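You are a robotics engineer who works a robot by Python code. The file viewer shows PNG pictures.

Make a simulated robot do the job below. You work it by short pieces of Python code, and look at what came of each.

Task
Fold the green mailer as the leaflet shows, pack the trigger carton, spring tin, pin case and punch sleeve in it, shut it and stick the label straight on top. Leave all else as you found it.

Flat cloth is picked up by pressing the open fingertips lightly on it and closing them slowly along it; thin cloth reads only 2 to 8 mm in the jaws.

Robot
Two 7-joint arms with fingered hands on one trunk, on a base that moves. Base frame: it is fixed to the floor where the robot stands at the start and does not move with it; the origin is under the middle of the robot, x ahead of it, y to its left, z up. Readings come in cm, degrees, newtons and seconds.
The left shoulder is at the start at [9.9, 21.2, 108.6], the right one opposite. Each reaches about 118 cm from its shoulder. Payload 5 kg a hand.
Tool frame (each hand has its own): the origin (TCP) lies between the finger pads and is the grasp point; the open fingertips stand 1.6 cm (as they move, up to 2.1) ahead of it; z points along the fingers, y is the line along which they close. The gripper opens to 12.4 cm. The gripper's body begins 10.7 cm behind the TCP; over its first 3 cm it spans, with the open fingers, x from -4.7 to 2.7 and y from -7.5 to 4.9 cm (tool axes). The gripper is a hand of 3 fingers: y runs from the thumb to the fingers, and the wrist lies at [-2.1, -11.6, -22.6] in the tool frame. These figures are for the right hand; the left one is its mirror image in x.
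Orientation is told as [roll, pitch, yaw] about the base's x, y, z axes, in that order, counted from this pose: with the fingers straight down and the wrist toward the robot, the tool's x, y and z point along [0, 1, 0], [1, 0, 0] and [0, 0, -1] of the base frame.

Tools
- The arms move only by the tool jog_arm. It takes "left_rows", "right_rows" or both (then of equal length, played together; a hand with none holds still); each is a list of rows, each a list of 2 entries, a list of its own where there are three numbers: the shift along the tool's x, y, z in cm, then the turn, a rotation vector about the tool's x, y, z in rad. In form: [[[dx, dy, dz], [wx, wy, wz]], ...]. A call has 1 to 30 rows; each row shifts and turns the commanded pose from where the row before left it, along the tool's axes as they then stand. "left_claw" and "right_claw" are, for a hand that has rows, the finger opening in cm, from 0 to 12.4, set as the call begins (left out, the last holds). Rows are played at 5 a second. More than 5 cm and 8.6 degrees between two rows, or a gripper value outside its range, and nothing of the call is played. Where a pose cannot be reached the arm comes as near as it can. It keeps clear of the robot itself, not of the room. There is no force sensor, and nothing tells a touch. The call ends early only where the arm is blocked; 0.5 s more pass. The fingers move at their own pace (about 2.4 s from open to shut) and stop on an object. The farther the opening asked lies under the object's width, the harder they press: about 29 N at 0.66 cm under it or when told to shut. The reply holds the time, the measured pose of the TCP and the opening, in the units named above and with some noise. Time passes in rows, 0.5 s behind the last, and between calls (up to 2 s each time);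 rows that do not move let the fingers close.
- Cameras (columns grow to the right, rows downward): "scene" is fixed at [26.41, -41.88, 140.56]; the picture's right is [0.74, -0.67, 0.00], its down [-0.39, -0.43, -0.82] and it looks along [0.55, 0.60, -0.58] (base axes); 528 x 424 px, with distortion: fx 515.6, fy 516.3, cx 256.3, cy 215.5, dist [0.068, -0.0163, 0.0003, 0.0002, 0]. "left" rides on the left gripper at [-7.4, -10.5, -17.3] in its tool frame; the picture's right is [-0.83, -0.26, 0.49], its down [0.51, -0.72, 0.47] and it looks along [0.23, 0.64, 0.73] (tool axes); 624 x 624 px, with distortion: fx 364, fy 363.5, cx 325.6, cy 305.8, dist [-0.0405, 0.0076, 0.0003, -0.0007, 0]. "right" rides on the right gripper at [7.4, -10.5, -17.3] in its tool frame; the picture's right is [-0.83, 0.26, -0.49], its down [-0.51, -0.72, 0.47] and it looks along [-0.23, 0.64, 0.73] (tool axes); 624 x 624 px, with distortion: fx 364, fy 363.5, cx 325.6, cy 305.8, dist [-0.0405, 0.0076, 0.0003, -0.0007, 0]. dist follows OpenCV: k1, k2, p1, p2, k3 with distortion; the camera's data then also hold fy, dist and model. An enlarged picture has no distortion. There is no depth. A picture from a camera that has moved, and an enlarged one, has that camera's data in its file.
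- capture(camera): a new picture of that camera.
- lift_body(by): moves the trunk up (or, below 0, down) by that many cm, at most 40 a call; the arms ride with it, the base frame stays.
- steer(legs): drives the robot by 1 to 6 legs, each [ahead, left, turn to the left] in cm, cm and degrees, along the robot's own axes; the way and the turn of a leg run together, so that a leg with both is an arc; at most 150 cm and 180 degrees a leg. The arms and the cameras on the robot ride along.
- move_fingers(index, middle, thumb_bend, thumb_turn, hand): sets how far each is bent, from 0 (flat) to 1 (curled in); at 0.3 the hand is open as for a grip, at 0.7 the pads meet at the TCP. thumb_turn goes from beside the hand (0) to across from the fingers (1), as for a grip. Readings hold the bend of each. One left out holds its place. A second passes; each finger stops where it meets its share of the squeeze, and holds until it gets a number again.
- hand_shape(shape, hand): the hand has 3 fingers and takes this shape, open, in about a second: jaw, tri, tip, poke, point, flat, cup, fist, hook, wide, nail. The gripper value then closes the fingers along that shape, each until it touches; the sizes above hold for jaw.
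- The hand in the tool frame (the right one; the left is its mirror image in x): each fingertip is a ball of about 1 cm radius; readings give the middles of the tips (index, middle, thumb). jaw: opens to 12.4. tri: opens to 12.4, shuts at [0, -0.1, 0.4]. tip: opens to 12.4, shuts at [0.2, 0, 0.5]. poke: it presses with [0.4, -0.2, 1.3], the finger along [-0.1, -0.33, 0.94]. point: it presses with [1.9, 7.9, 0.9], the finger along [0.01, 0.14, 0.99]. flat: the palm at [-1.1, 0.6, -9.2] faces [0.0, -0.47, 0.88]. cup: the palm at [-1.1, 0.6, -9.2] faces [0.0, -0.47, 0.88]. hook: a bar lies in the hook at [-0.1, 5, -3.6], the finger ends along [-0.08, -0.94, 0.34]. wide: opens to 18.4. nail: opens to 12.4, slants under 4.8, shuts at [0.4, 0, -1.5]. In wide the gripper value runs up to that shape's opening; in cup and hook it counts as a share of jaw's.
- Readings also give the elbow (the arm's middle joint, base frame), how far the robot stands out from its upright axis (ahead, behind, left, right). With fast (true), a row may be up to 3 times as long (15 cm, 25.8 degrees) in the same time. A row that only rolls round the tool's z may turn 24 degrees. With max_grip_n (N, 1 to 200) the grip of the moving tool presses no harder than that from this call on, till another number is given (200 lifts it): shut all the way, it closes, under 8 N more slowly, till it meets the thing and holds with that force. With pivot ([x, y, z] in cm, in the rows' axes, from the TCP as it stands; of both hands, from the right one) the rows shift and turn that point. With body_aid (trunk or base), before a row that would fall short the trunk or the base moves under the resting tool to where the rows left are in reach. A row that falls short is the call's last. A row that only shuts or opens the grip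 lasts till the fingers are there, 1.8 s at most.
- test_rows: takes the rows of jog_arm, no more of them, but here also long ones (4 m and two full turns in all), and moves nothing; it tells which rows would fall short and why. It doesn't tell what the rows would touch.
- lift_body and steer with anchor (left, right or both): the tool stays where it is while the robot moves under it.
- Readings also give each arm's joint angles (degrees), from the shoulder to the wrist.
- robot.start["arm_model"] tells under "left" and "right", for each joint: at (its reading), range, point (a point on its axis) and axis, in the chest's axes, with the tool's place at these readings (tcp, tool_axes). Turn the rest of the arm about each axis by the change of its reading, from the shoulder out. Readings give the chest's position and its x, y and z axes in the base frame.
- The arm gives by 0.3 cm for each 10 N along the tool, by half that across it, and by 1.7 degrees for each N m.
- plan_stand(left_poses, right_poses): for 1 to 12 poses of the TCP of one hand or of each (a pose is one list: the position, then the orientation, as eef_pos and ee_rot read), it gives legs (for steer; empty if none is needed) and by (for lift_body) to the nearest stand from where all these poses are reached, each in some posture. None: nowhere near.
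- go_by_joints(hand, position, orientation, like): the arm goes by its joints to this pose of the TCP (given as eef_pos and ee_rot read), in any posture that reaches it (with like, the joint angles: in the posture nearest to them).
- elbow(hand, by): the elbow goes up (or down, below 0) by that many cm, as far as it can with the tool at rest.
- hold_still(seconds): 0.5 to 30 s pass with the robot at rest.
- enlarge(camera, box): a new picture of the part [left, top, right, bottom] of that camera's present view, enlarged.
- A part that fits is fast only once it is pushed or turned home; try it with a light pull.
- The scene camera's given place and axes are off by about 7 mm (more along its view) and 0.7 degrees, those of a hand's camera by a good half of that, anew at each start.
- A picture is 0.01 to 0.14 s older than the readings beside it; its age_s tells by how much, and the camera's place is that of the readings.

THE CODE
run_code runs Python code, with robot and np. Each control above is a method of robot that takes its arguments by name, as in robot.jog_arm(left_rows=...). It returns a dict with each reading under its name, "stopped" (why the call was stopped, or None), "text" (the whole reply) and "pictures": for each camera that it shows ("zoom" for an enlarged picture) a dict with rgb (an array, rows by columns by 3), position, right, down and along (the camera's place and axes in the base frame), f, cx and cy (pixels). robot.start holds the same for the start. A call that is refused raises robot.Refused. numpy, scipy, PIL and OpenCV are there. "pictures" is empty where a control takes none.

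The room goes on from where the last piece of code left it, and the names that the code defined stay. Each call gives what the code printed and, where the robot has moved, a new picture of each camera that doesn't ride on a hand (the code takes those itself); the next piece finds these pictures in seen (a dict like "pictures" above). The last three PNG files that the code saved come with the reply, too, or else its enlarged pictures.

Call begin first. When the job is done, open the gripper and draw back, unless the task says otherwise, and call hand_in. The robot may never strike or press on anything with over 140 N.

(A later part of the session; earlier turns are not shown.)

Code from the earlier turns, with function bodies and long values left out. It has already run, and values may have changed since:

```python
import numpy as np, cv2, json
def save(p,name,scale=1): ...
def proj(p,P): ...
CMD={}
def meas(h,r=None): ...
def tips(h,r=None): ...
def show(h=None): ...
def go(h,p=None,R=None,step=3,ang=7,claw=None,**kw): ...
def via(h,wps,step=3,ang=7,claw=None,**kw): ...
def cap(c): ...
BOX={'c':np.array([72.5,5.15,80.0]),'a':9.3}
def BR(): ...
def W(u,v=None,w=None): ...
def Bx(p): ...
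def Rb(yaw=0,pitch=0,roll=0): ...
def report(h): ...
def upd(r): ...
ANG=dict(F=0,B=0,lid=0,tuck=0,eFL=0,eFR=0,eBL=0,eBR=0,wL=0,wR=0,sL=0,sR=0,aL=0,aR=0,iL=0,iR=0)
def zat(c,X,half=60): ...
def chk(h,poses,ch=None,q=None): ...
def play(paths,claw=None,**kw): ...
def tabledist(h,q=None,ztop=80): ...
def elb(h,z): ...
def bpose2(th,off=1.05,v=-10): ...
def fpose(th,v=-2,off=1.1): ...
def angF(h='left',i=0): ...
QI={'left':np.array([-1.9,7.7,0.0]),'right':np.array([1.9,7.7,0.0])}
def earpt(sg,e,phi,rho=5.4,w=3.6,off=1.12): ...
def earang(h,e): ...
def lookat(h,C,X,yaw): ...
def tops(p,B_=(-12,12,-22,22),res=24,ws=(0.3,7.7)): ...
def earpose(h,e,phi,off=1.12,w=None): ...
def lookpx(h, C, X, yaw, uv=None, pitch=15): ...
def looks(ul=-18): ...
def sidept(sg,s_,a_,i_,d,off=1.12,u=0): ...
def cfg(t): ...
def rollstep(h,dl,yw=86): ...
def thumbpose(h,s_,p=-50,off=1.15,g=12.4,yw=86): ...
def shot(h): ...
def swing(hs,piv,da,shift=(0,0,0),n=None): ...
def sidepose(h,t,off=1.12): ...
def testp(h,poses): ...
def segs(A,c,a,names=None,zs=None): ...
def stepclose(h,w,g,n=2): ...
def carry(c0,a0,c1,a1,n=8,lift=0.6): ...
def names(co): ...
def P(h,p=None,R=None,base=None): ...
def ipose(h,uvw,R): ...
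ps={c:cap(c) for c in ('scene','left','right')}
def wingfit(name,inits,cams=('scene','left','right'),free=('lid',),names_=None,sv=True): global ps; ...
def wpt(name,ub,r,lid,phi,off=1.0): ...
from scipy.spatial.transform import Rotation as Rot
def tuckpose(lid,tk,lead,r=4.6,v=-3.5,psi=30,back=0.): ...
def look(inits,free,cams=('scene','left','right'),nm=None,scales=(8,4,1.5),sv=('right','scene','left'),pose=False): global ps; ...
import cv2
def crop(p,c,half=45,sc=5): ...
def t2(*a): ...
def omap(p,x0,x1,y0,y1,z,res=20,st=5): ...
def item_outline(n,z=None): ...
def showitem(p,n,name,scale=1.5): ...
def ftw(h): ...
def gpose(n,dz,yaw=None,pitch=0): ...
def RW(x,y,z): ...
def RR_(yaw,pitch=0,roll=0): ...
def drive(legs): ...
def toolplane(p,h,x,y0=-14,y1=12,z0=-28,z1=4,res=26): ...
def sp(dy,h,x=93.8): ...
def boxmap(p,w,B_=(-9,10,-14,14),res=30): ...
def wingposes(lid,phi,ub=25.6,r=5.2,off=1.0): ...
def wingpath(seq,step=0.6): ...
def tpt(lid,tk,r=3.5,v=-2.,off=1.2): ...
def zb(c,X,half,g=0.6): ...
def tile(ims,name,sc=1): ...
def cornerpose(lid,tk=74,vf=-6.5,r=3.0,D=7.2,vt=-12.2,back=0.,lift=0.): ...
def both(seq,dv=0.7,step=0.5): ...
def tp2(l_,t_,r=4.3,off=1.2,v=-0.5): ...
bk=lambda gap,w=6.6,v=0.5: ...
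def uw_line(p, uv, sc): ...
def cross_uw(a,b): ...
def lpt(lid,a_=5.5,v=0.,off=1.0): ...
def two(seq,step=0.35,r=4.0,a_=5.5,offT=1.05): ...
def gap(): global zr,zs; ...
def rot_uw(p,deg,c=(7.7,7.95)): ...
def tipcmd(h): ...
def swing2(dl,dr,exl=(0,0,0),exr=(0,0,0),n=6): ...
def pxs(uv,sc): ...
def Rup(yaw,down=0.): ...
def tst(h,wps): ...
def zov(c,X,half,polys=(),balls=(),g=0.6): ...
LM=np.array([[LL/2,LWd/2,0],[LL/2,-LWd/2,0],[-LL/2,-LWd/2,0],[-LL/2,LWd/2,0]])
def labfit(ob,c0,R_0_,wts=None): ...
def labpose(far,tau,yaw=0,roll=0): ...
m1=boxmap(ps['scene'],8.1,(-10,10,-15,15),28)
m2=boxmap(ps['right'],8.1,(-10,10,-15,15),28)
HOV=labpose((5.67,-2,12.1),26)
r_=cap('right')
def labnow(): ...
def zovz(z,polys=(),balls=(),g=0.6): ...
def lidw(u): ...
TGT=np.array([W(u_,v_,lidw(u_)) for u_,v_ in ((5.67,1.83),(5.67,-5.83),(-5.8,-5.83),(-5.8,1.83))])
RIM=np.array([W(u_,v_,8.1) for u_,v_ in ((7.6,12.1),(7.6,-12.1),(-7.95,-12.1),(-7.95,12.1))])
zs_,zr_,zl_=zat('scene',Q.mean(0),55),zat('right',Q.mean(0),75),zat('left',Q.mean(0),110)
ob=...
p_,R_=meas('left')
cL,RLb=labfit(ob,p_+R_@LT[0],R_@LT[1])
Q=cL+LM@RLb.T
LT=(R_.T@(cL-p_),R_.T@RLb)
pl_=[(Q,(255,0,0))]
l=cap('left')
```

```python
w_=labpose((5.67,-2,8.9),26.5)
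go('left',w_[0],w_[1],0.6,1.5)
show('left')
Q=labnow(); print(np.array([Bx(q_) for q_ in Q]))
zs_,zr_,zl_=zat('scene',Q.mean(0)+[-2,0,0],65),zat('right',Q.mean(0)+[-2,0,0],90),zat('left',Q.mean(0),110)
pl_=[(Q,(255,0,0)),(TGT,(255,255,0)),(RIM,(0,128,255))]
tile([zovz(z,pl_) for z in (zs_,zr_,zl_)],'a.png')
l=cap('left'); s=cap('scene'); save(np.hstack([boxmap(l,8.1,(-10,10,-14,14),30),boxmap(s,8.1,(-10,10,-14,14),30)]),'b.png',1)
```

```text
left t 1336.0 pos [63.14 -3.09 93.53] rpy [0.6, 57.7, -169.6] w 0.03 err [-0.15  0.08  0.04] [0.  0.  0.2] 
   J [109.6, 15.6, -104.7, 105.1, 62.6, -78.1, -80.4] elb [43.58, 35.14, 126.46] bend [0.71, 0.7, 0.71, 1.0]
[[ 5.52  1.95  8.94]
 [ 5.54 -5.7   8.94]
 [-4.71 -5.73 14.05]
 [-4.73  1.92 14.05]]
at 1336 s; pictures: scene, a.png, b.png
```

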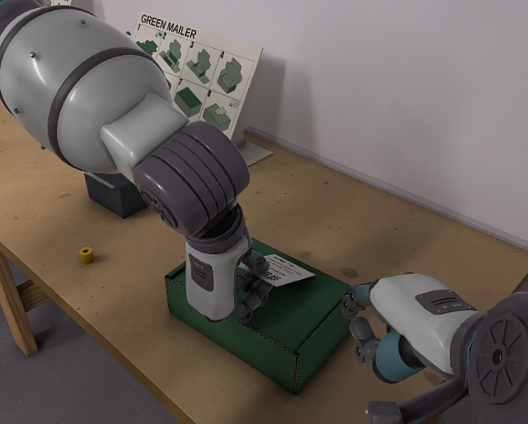

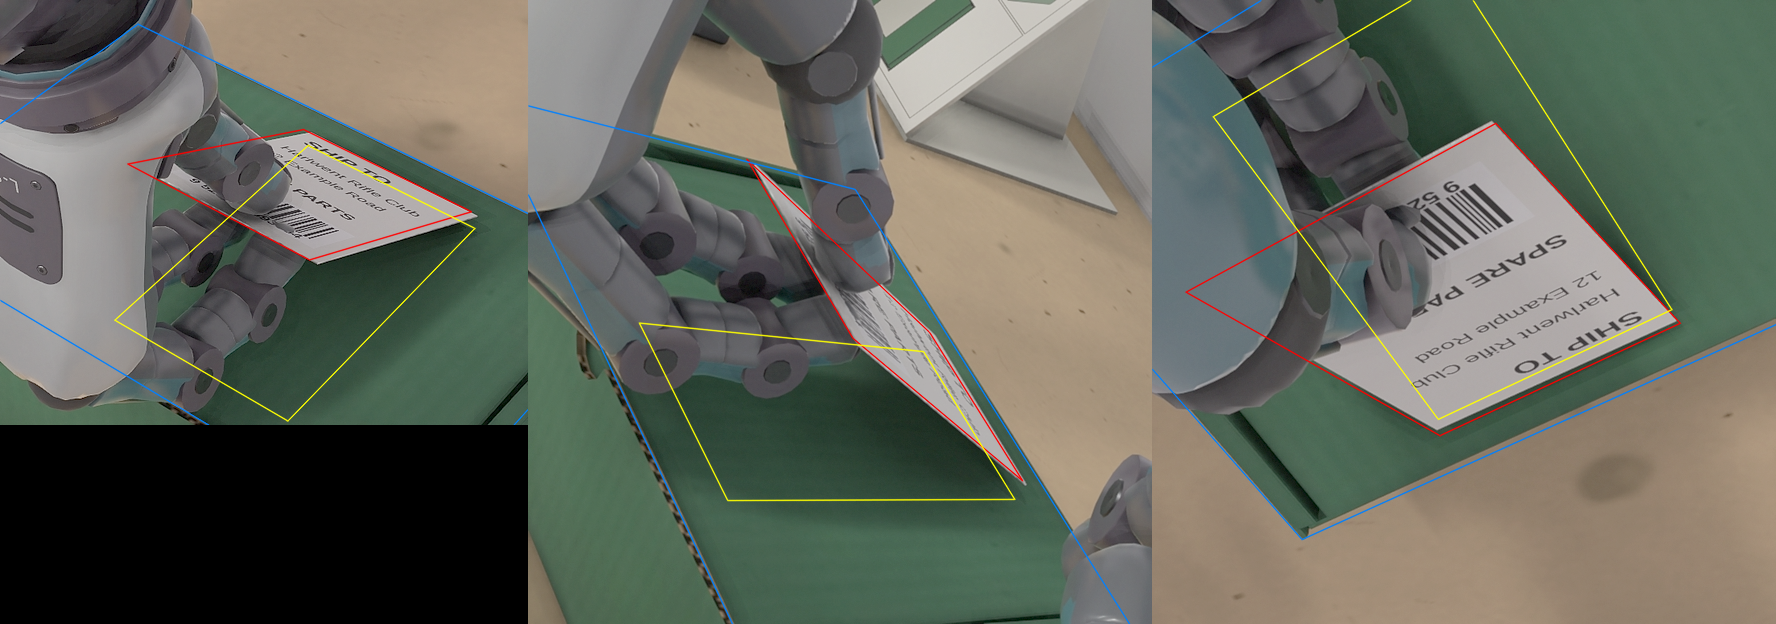

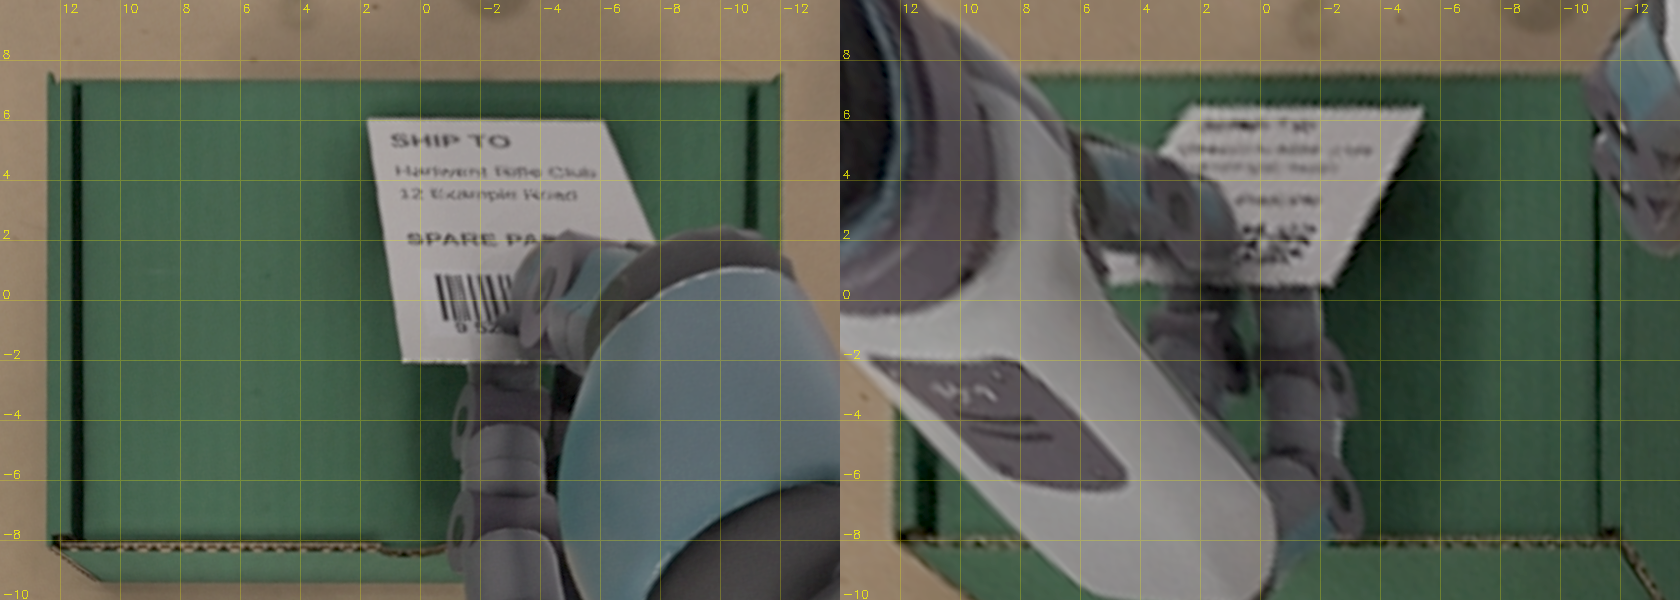

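```python
w_=labpose((5.72,-2.05,8.05),26.5)
go('left',w_[0],w_[1],0.2,1.5)
show('left')
RI=Rb(88,-6)
wp_=[ipose('right',(2,-14,18),Rb(75,-8)),ipose('right',(5.4,-5,15),RI),ipose('right',(5.35,-2.1,11.5),RI)]
print(QI,tips('right') if True else 0)
print(tst('right',wp_+[ipose('right',(5.35,-2.1,9.2),RI)])); chk('right',wp_)
via('right',wp_,2,5)
show('right'); report('right')
Q=labnow()
zs_,zl_=zat('scene',Q.mean(0)+[1,0,1],75),zat('left',Q.mean(0)+[3,0,1],110)
pl_=[(Q,(255,0,0)),(TGT,(255,255,0))]
tile([zovz(z,pl_,[ftw('right')[0]]) for z in (zs_,zl_)]+[cap('right')['rgb']],'a.png')
```

```text
left t 1337.2 pos [63.23 -3.12 92.65] rpy [0.5, 57.7, -169.7] w 0.03 err [-0.12  0.09  0.01] [0.1 0.  0.1] 
   J [109.0, 15.4, -105.0, 104.5, 62.1, -77.8, -80.4] elb [43.62, 35.04, 125.93] bend [0.71, 0.7, 0.71, 1.0]
{'left': array([-1.9,  7.7,  0. ]), 'right': array([1.9, 7.7, 0. ])} [[ 63.12 -18.44  98.23]
 [ 60.04 -28.4  103.19]
 [ 60.04 -22.06 100.56]]
every row is in reach
right fingertips at the last pose, as now bent (base frame): [[72.0, -1.2, 89.3], [76.5, -10.1, 95.2], [72.2, -5.6, 92.0]]
   right [ 76.  52. -49.  84. 105. -73. -59.] e 0.0 elb [ 32. -54. 113.] wrist [ 73. -36. 118.]
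   right [ 82.  38. -54.  72. 102. -80. -68.] e 0.0 elb [ 40. -45. 112.] wrist [ 79. -25. 115.]
   right [ 80.  36. -55.  72. 101. -77. -68.] e 0.0 elb [ 40. -43. 110.] wrist [ 79. -22. 112.]
right t 1340.9 pos [75.05 -8.59 90.75] rpy [0.2, -5.9, 97.2] w 0.0 err [0.07 0.33 0.05] [-0.1  0.2 -0.1] 
   J [79.8, 35.4, -54.7, 71.3, 100.2, -77.3, -67.6] elb [39.96, -42.8, 109.94] bend [0.28, 1.0, 0.99, 0.86]
right tips(box) [[5.48, -1.66, 11.54], [8.48, -11.1, 17.48], [4.94, -6.12, 14.35]] err [0.07 0.33 0.05] ft [[1.9, 7.82, 0.02], [-1.41, -0.84, -6.86], [2.29, 3.66, -3.23]]
at 1341 s; pictures: scene, a.png
```

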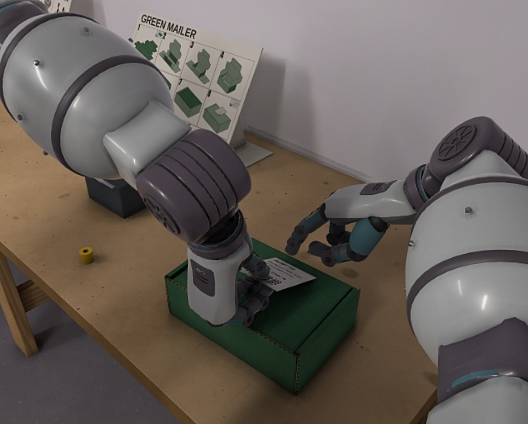

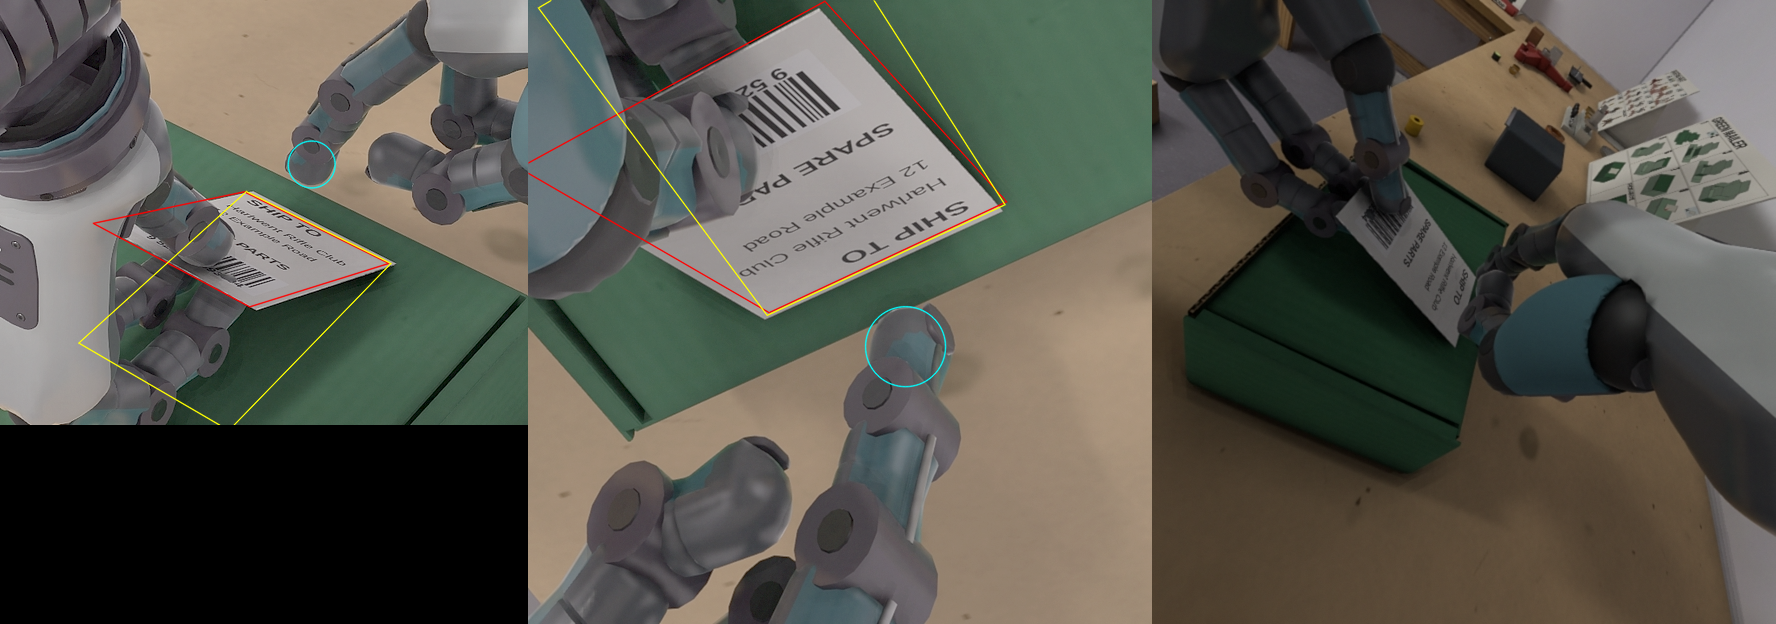

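```python
def ri(u,v,w,step=0.4):
    w_=ipose('right',(u,v,w),RI); go('right',w_[0],w_[1],step,3)
def pair(name='a.png',extra=None,half=(45,70)):
    X=W(4,-2,9)
    zs_,zl_=zat('scene',X,half[0]),zat('left',X,half[1])
    pl_=[(TGT,(255,255,0))]
    return [zovz(z,pl_) for z in (zs_,zl_)]
ri(5.15,-2.35,9.9); report('right'); a1_=pair()
ri(5.15,-2.35,9.55,0.2); report('right'); a2_=pair()
tile([a1_[0],a2_[0]],'a.png',1.5); tile([a1_[1],a2_[1]],'b.png',1.2)
```

```text
right tips(box) [[5.16, -1.92, 9.97], [8.14, -11.35, 15.91], [4.61, -6.37, 12.77]] err [-0.06  0.3   0.08] ft [[1.9, 7.82, 0.02], [-1.41, -0.84, -6.86], [2.29, 3.66, -3.23]]
right tips(box) [[5.11, -1.91, 9.61], [8.09, -11.34, 15.55], [4.56, -6.36, 12.41]] err [-0.11  0.3   0.07] ft [[1.9, 7.82, 0.02], [-1.41, -0.84, -6.86], [2.29, 3.66, -3.23]]
at 1343 s; pictures: scene, a.png, b.png
```

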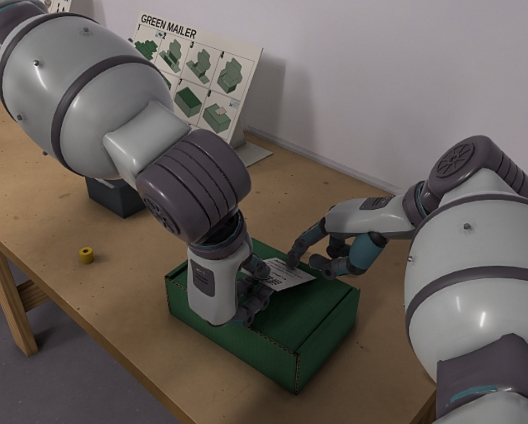

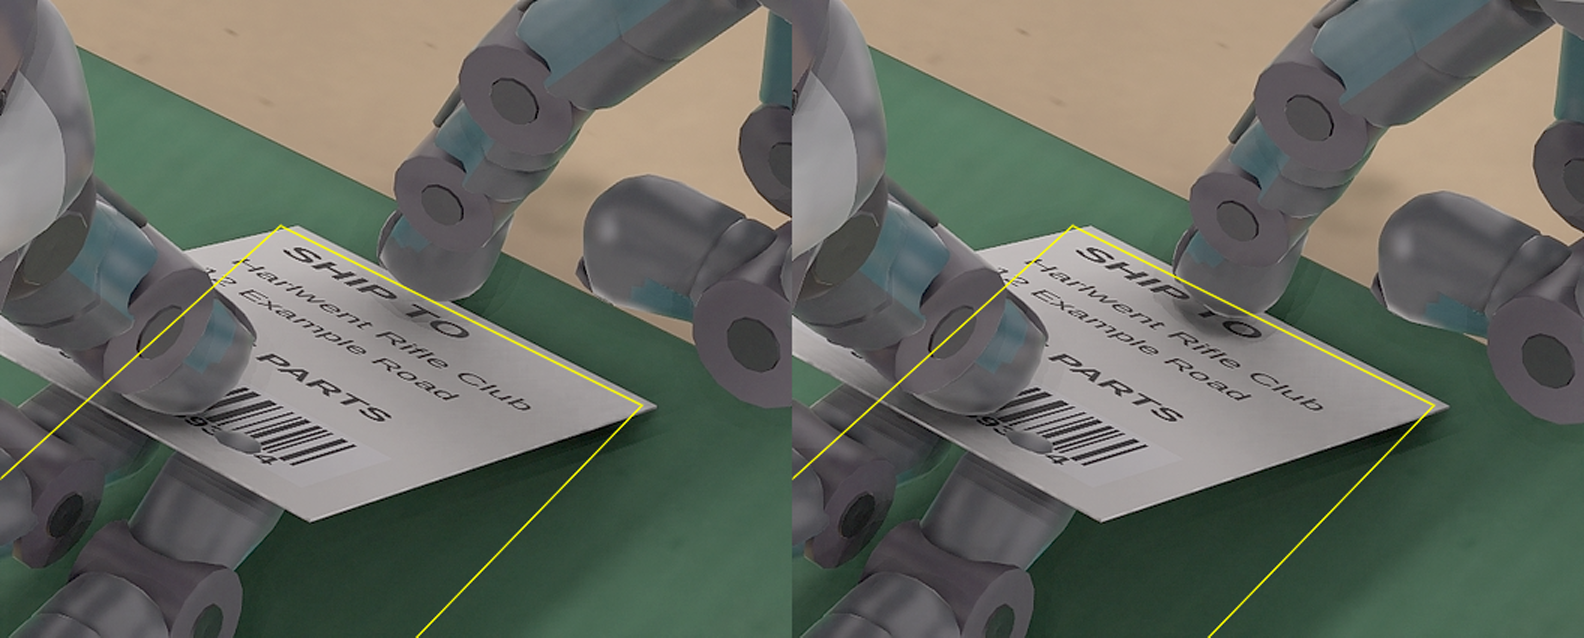

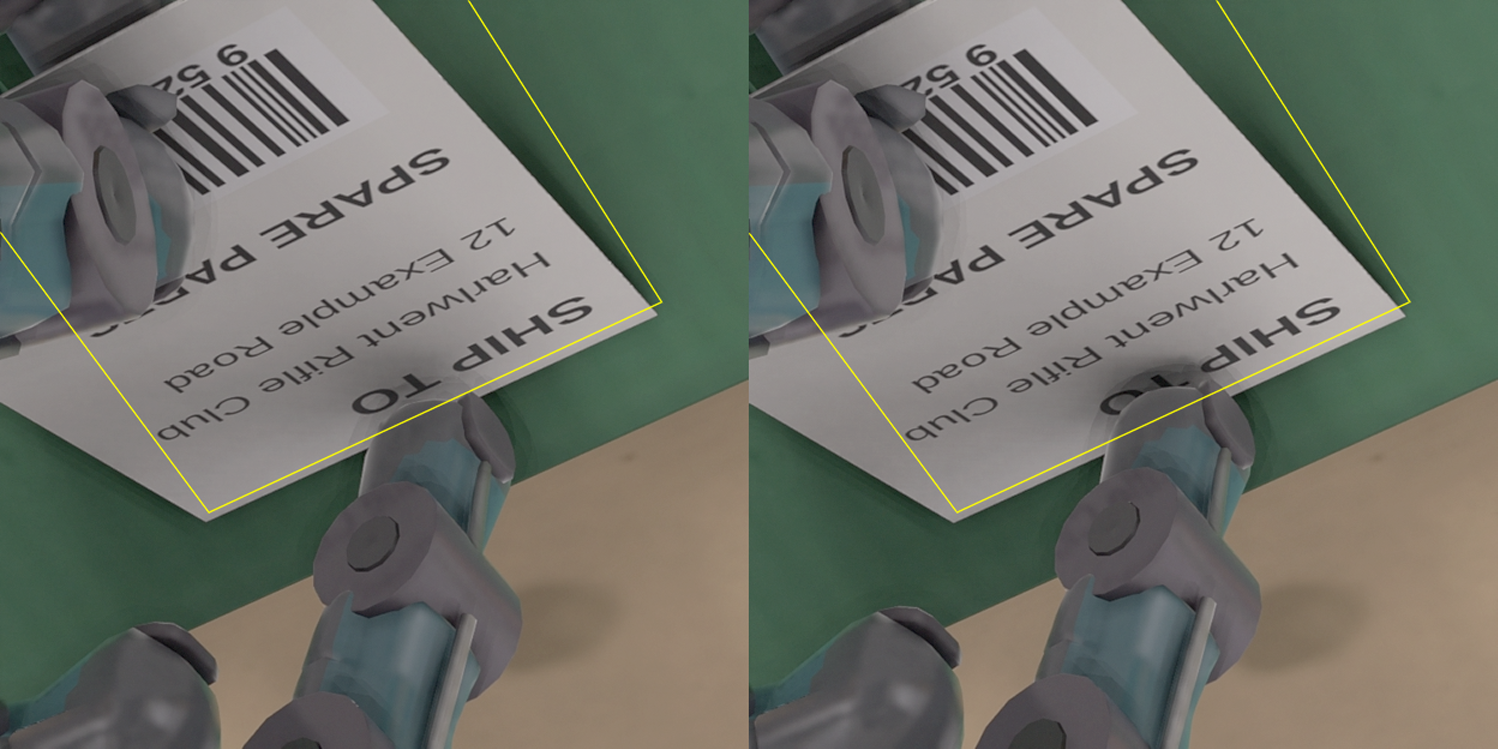

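```python
ri(5.15,-2.35,9.25,0.15); report('right'); show('right'); a1_=pair()
tile([a2_[0],a1_[0]],'a.png',1.5); tile([a2_[1],a1_[1]],'b.png',1.2)
```

```text
right tips(box) [[4.97, -1.98, 9.39], [7.96, -11.41, 15.33], [4.43, -6.43, 12.2]] err [-0.24  0.21  0.15] ft [[1.9, 7.82, 0.02], [-1.41, -0.84, -6.86], [2.29, 3.66, -3.23]]
right t 1343.8 pos [74.59 -8.98 88.6 ] rpy [0.2, -5.9, 97.2] w 0.0 err [-0.24  0.21  0.15] [-0.1  0.2 -0.1] 
   J [78.8, 35.7, -55.7, 70.8, 100.7, -75.8, -69.2] elb [39.65, -43.26, 109.06] bend [0.28, 1.0, 0.99, 0.86]
at 1344 s; pictures: scene, a.png, b.png
```

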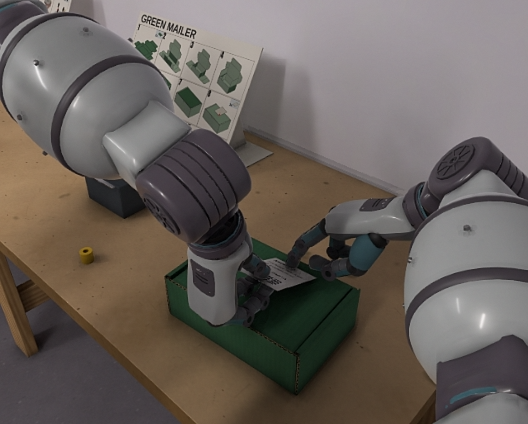

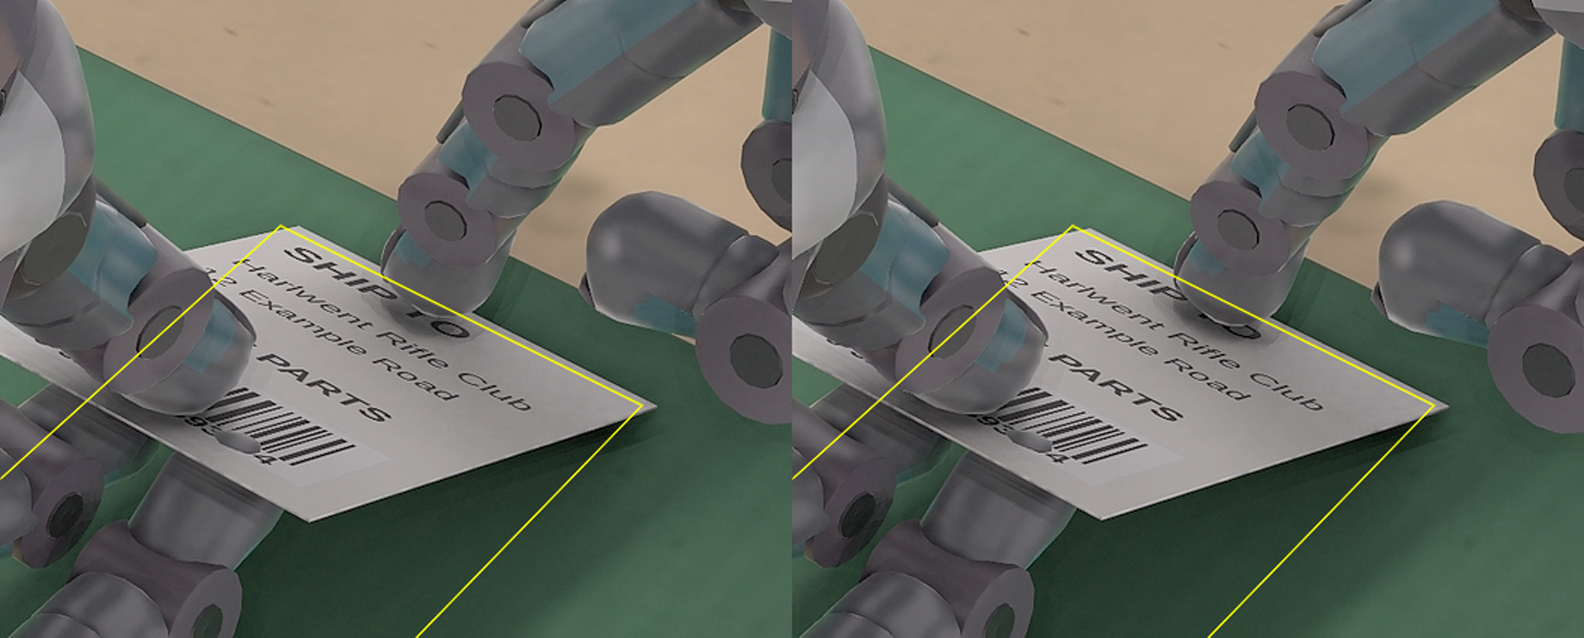

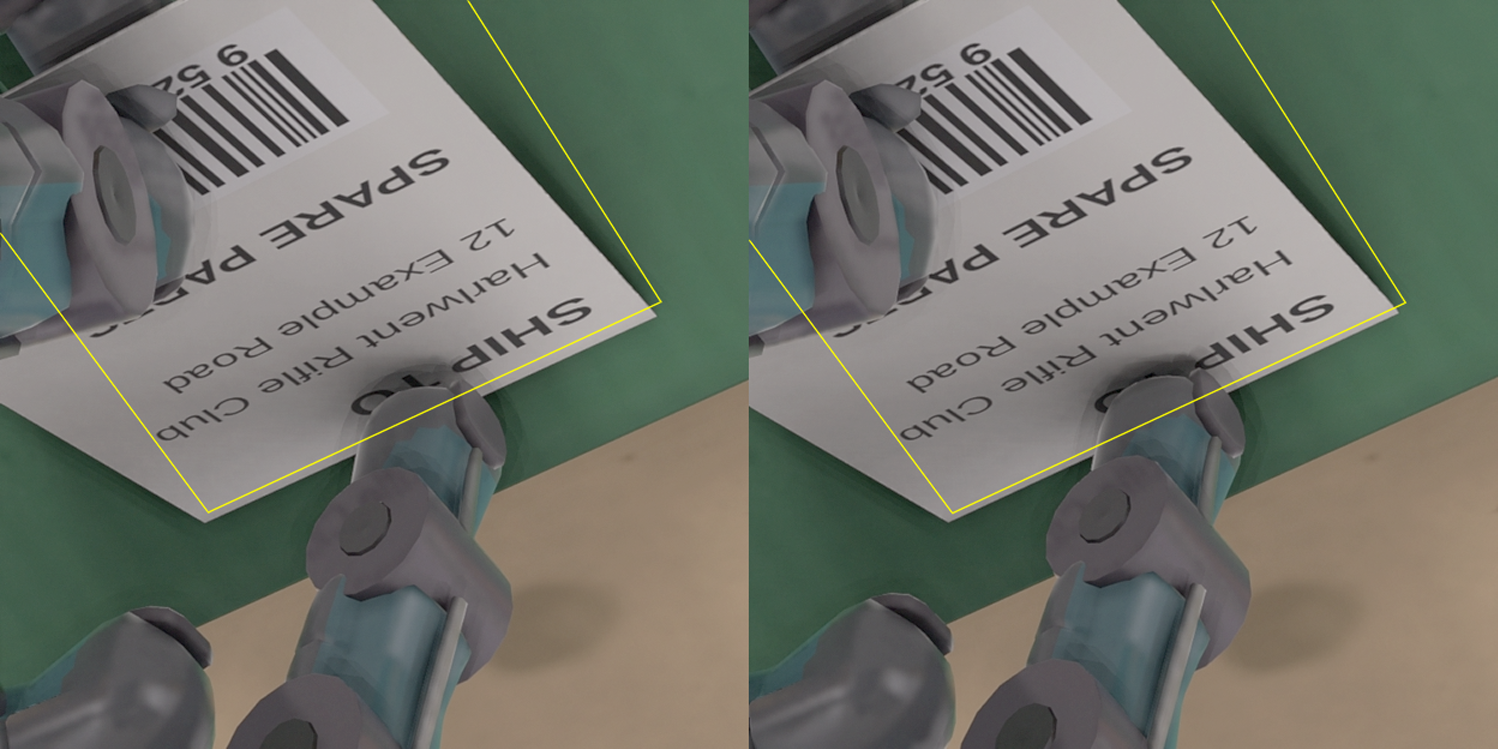

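```python
ri(5.15,-2.35,9.17,0.15); report('right')
r=upd(robot.move_fingers(thumb_bend=0.58,hand='left')); print(r.get('stopped'))
show('left'); report('left'); report('right')
def trio(name='a.png'):
    X=W(0,-2,10)
    pl_=[(TGT,(255,255,0))]
    tile([zovz(z,pl_) for z in (zat('scene',X,65),zat('left',X,130),zat('right',X,150))],name)
trio()
```

```text
right tips(box) [[4.97, -1.99, 9.36], [7.95, -11.43, 15.29], [4.43, -6.45, 12.16]] err [-0.23  0.2   0.19] ft [[1.9, 7.82, 0.02], [-1.41, -0.84, -6.86], [2.29, 3.66, -3.23]]
None
left t 1345.5 pos [63.22 -3.13 92.66] rpy [0.5, 57.7, -169.7] w 1.79 err [-0.13  0.08  0.02] [0.1 0.  0.1] 
   J [108.7, 15.3, -105.2, 104.4, 62.0, -77.6, -80.5] elb [43.54, 34.87, 126.22] bend [0.7, 0.7, 0.63, 1.0]
left tips(box) [[-3.73, -1.25, 11.77], [-3.78, -3.79, 11.81], [-2.08, -2.22, 14.43]] err [-0.13  0.08  0.02] ft [[-0.97, 0.76, 0.45], [1.57, 0.78, 0.37], [0.03, -2.36, 0.42]]
right tips(box) [[4.97, -1.97, 9.4], [7.96, -11.45, 15.27], [4.43, -6.44, 12.17]] err [-0.25  0.22  0.18] ft [[1.9, 7.82, 0.02], [-1.41, -0.84, -6.86], [2.29, 3.66, -3.23]]
at 1345 s; pictures: scene, a.png
```

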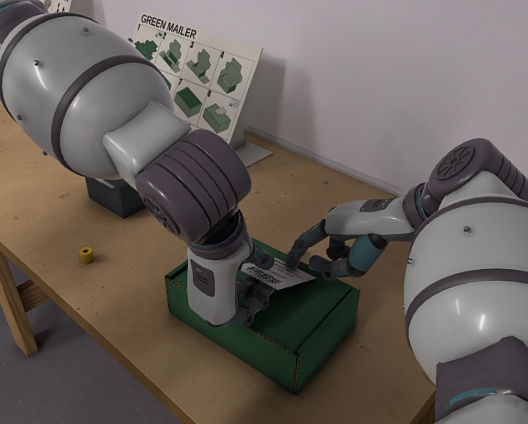

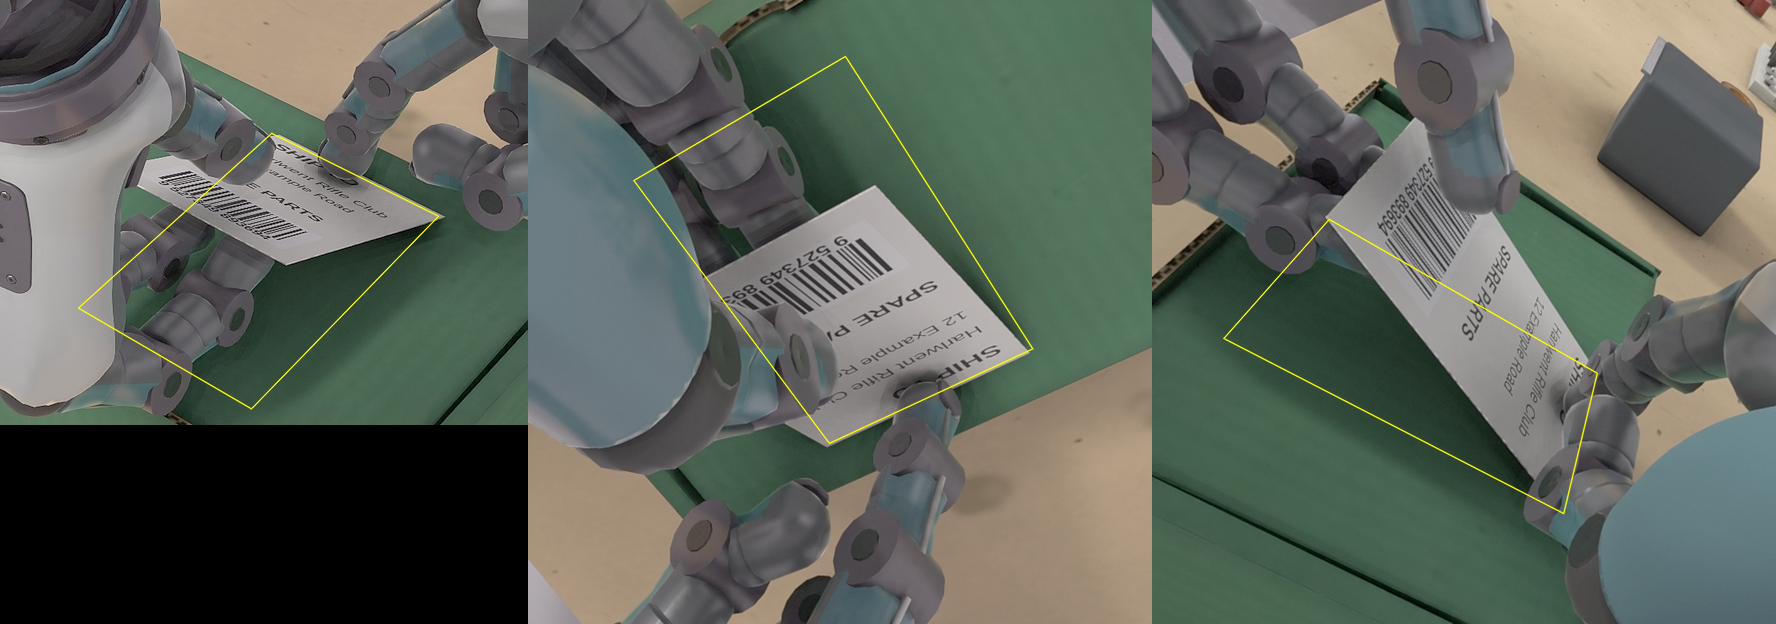

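```python
pl0,Rl0=CMD['left']
wl_=[(pl0+BR()@np.array([-du,0,-0.3*min(1,du/1.5)]),Rl0) for du in np.arange(0.2,1.61,0.2)]
wr_=[ipose('right',(5.15,-2.35,9.17-0.08*k/7),RI) for k in range(8)]
play({'left':wl_,'right':wr_})
report('left'); report('right'); trio()
```

```text
left tips(box) [[-5.31, -1.47, 11.55], [-5.39, -3.91, 11.51], [-3.31, -2.52, 14.75]] err [-0.12 -0.04  0.02] ft [[-0.87, 0.68, 0.44], [1.57, 0.78, 0.37], [0.22, -3.09, 0.41]]
right tips(box) [[5.05, -2.04, 9.28], [8.04, -11.52, 15.15], [4.51, -6.51, 12.05]] err [-0.16  0.16  0.14] ft [[1.9, 7.82, 0.02], [-1.41, -0.84, -6.86], [2.29, 3.66, -3.23]]
at 1348 s; pictures: scene, a.png
```

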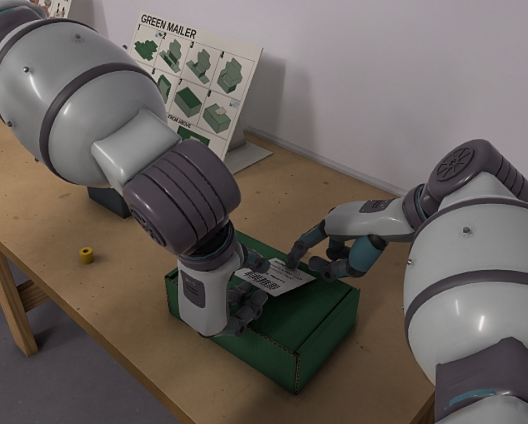

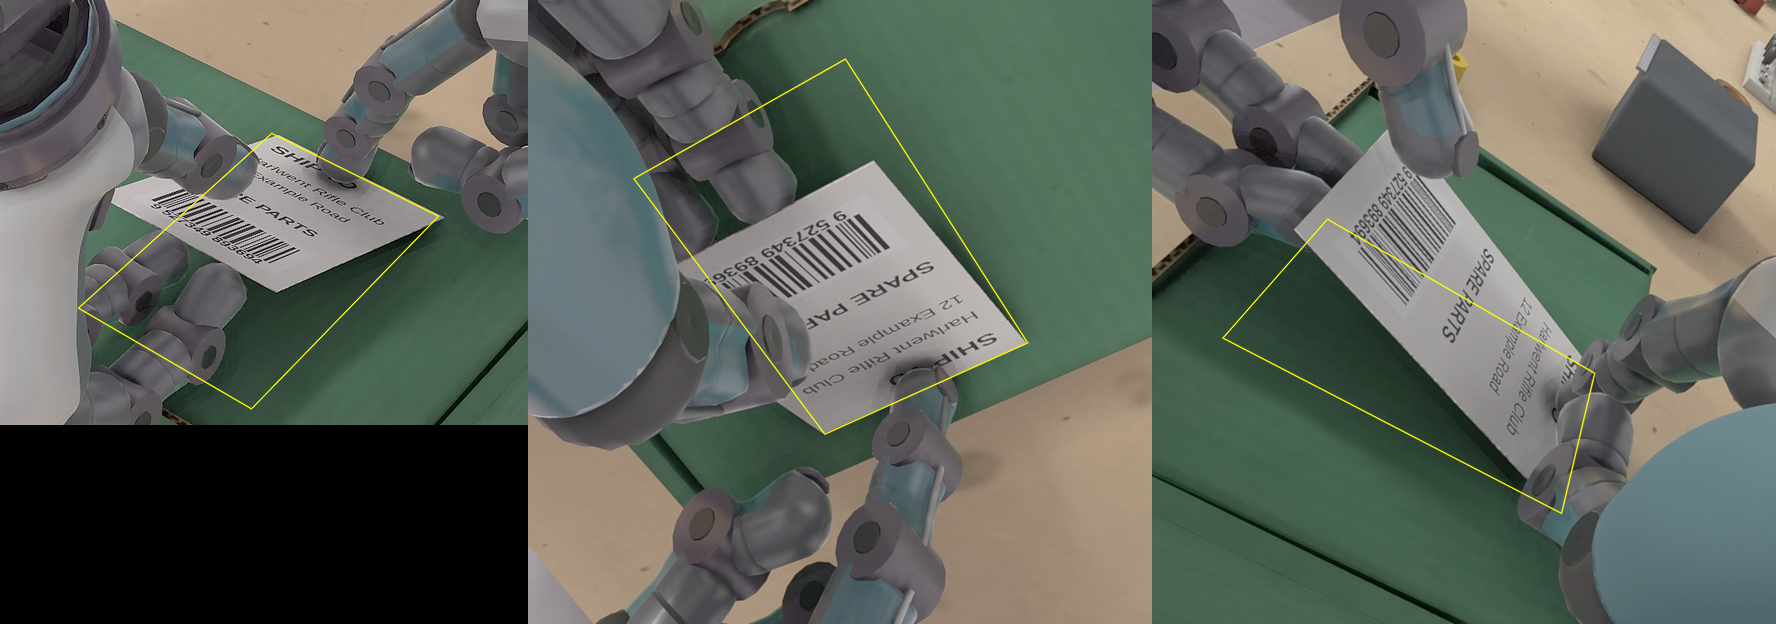

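```python
pl0,Rl0=CMD['left']
wl_=[(pl0+BR()@np.array([-du,0,-0.2*min(1,du/1.0)]),Rl0) for du in list(np.arange(0.15,1.51,0.15))+[1.8,2.1,2.5,3.0]]
wr_=[ipose('right',(5.15,-2.35,9.09-0.08*min(1,k/6)),RI) for k in range(14)]
play({'left':wl_,'right':wr_})
report('left'); report('right'); trio()
l=cap('left'); s=cap('scene'); save(np.hstack([boxmap(l,7.9,(-10,10,-14,14),30),boxmap(s,7.9,(-10,10,-14,14),30)]),'b.png',1)
```

```text
left tips(box) [[-8.25, -1.39, 11.35], [-8.34, -3.83, 11.31], [-6.21, -2.49, 14.64]] err [-0.08  0.04  0.02] ft [[-0.87, 0.68, 0.44], [1.57, 0.78, 0.37], [0.27, -3.19, 0.4]]
right tips(box) [[5.09, -1.98, 9.06], [8.09, -11.34, 14.97], [4.55, -6.36, 11.84]] err [-0.12  0.32  0.03] ft [[1.9, 7.73, 0.0], [-1.41, -0.84, -6.86], [2.29, 3.66, -3.23]]
at 1351 s; pictures: scene, a.png, b.png
```

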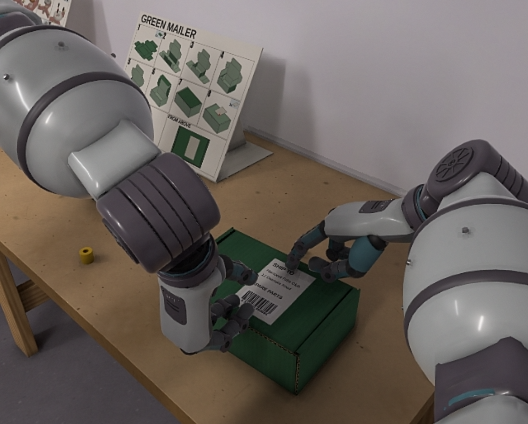

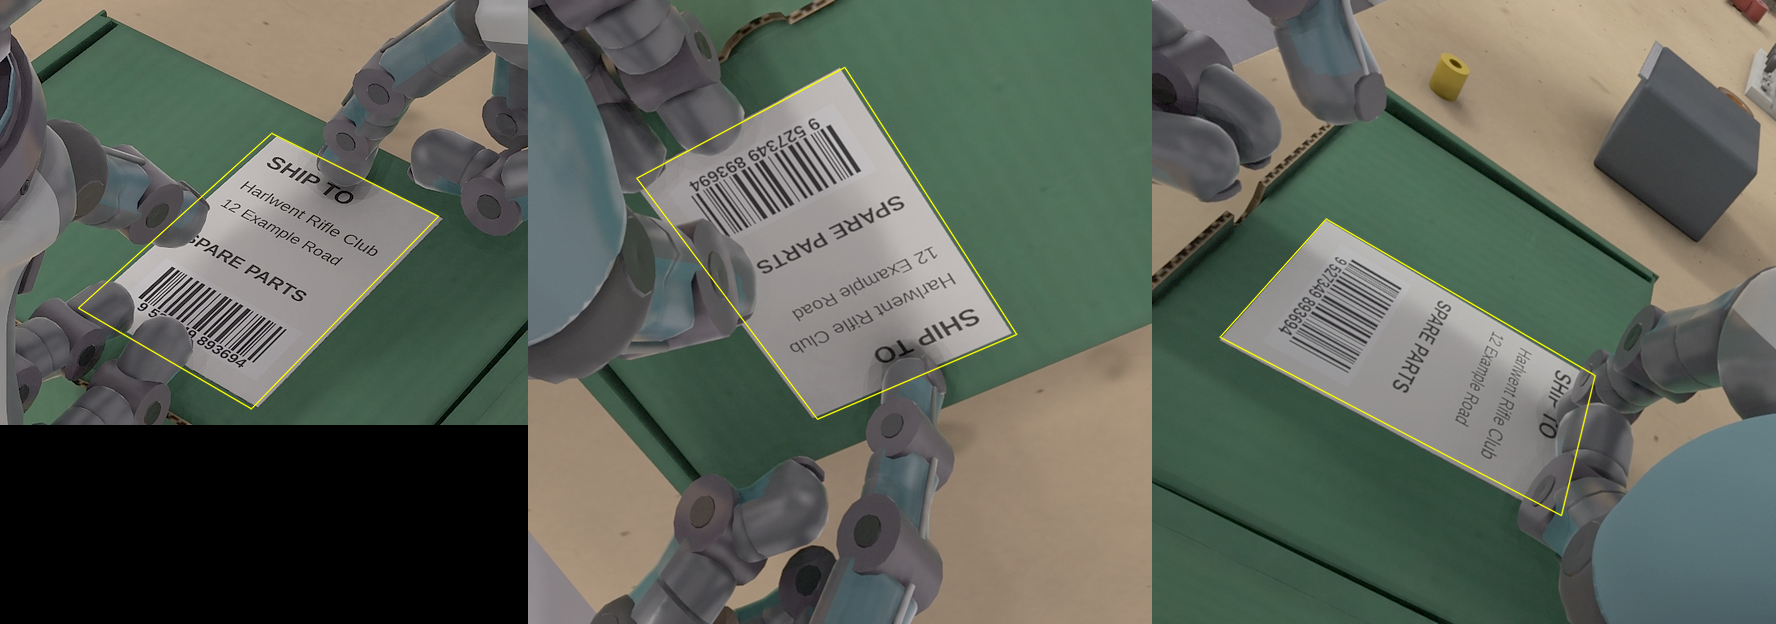

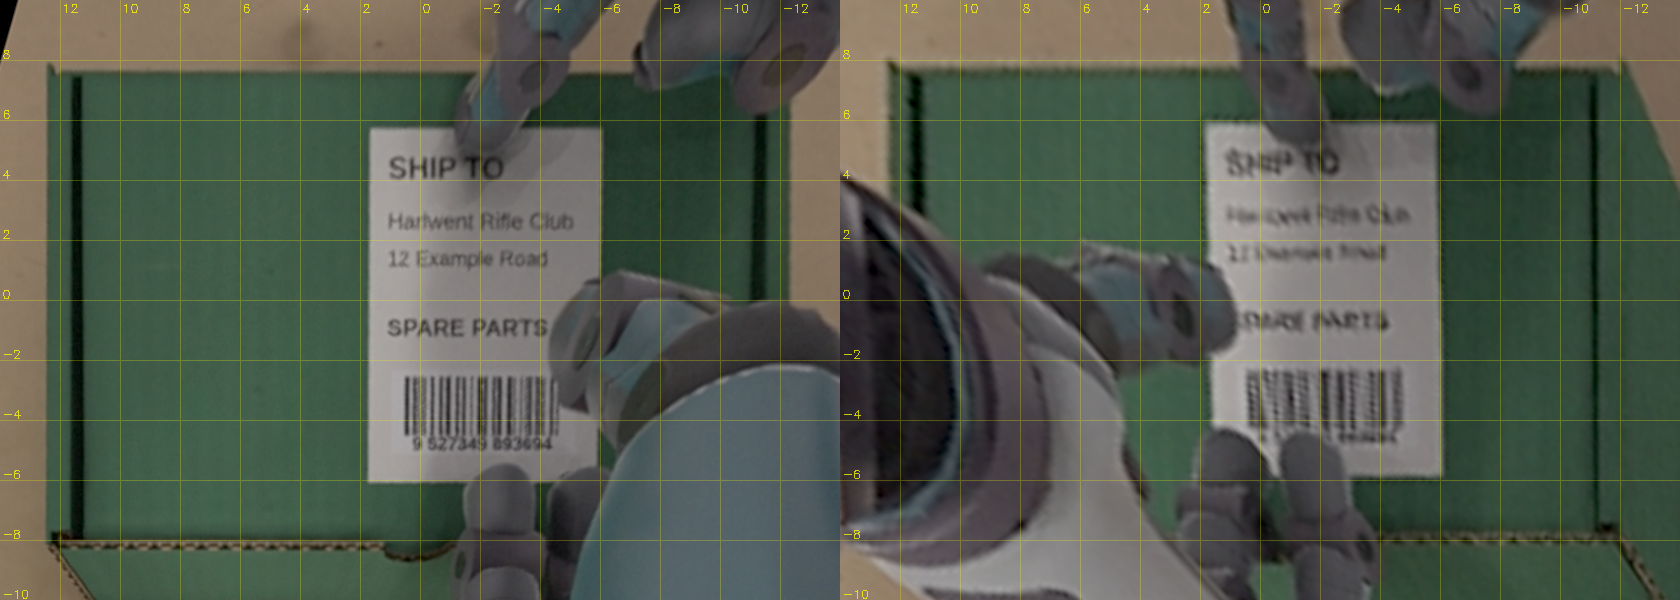

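```python
pl0,Rl0=CMD['left']
go('left',pl0+BR()@np.array([-4,2,4]),Rl0,1.5,3)
def rerr(n=3):
    e=[]
    for _ in range(n):
        upd(robot.hold_still(seconds=0.5)); e.append(Bx(np.array(ftw('right')[0])))
    return np.mean(e,0).round(2)
ri(5.15,-2.35,8.75,0.1); print('cmd 8.75',rerr())
ri(5.15,-2.35,10.2,0.4)
ri(0.1,-2.35,9.8,1.5); print('cmd 9.8',rerr(2))
X=W(-4,-6,8); ims_=[zovz(zat('scene',X,70),[(TGT,(255,255,0))])]
for w in (9.0,8.7,8.45):
    ri(0.1,-2.35,w,0.15); print('cmd',w,rerr(2))
    ims_.append(zovz(zat('scene',X,70),[(TGT,(255,255,0))]))
save(np.vstack([np.hstack(ims_[:2]),np.hstack(ims_[2:])]),'a.png',1.5)
```

```text
cmd 8.75 [ 5.08 -1.99  8.99]
cmd 9.8 [ 0.12 -2.06 10.1 ]
cmd 9.0 [ 0.1  -1.97  9.2 ]
cmd 8.7 [ 0.2  -2.03  8.83]
cmd 8.45 [ 0.15 -1.86  8.81]
at 1364 s; pictures: scene, a.png
```

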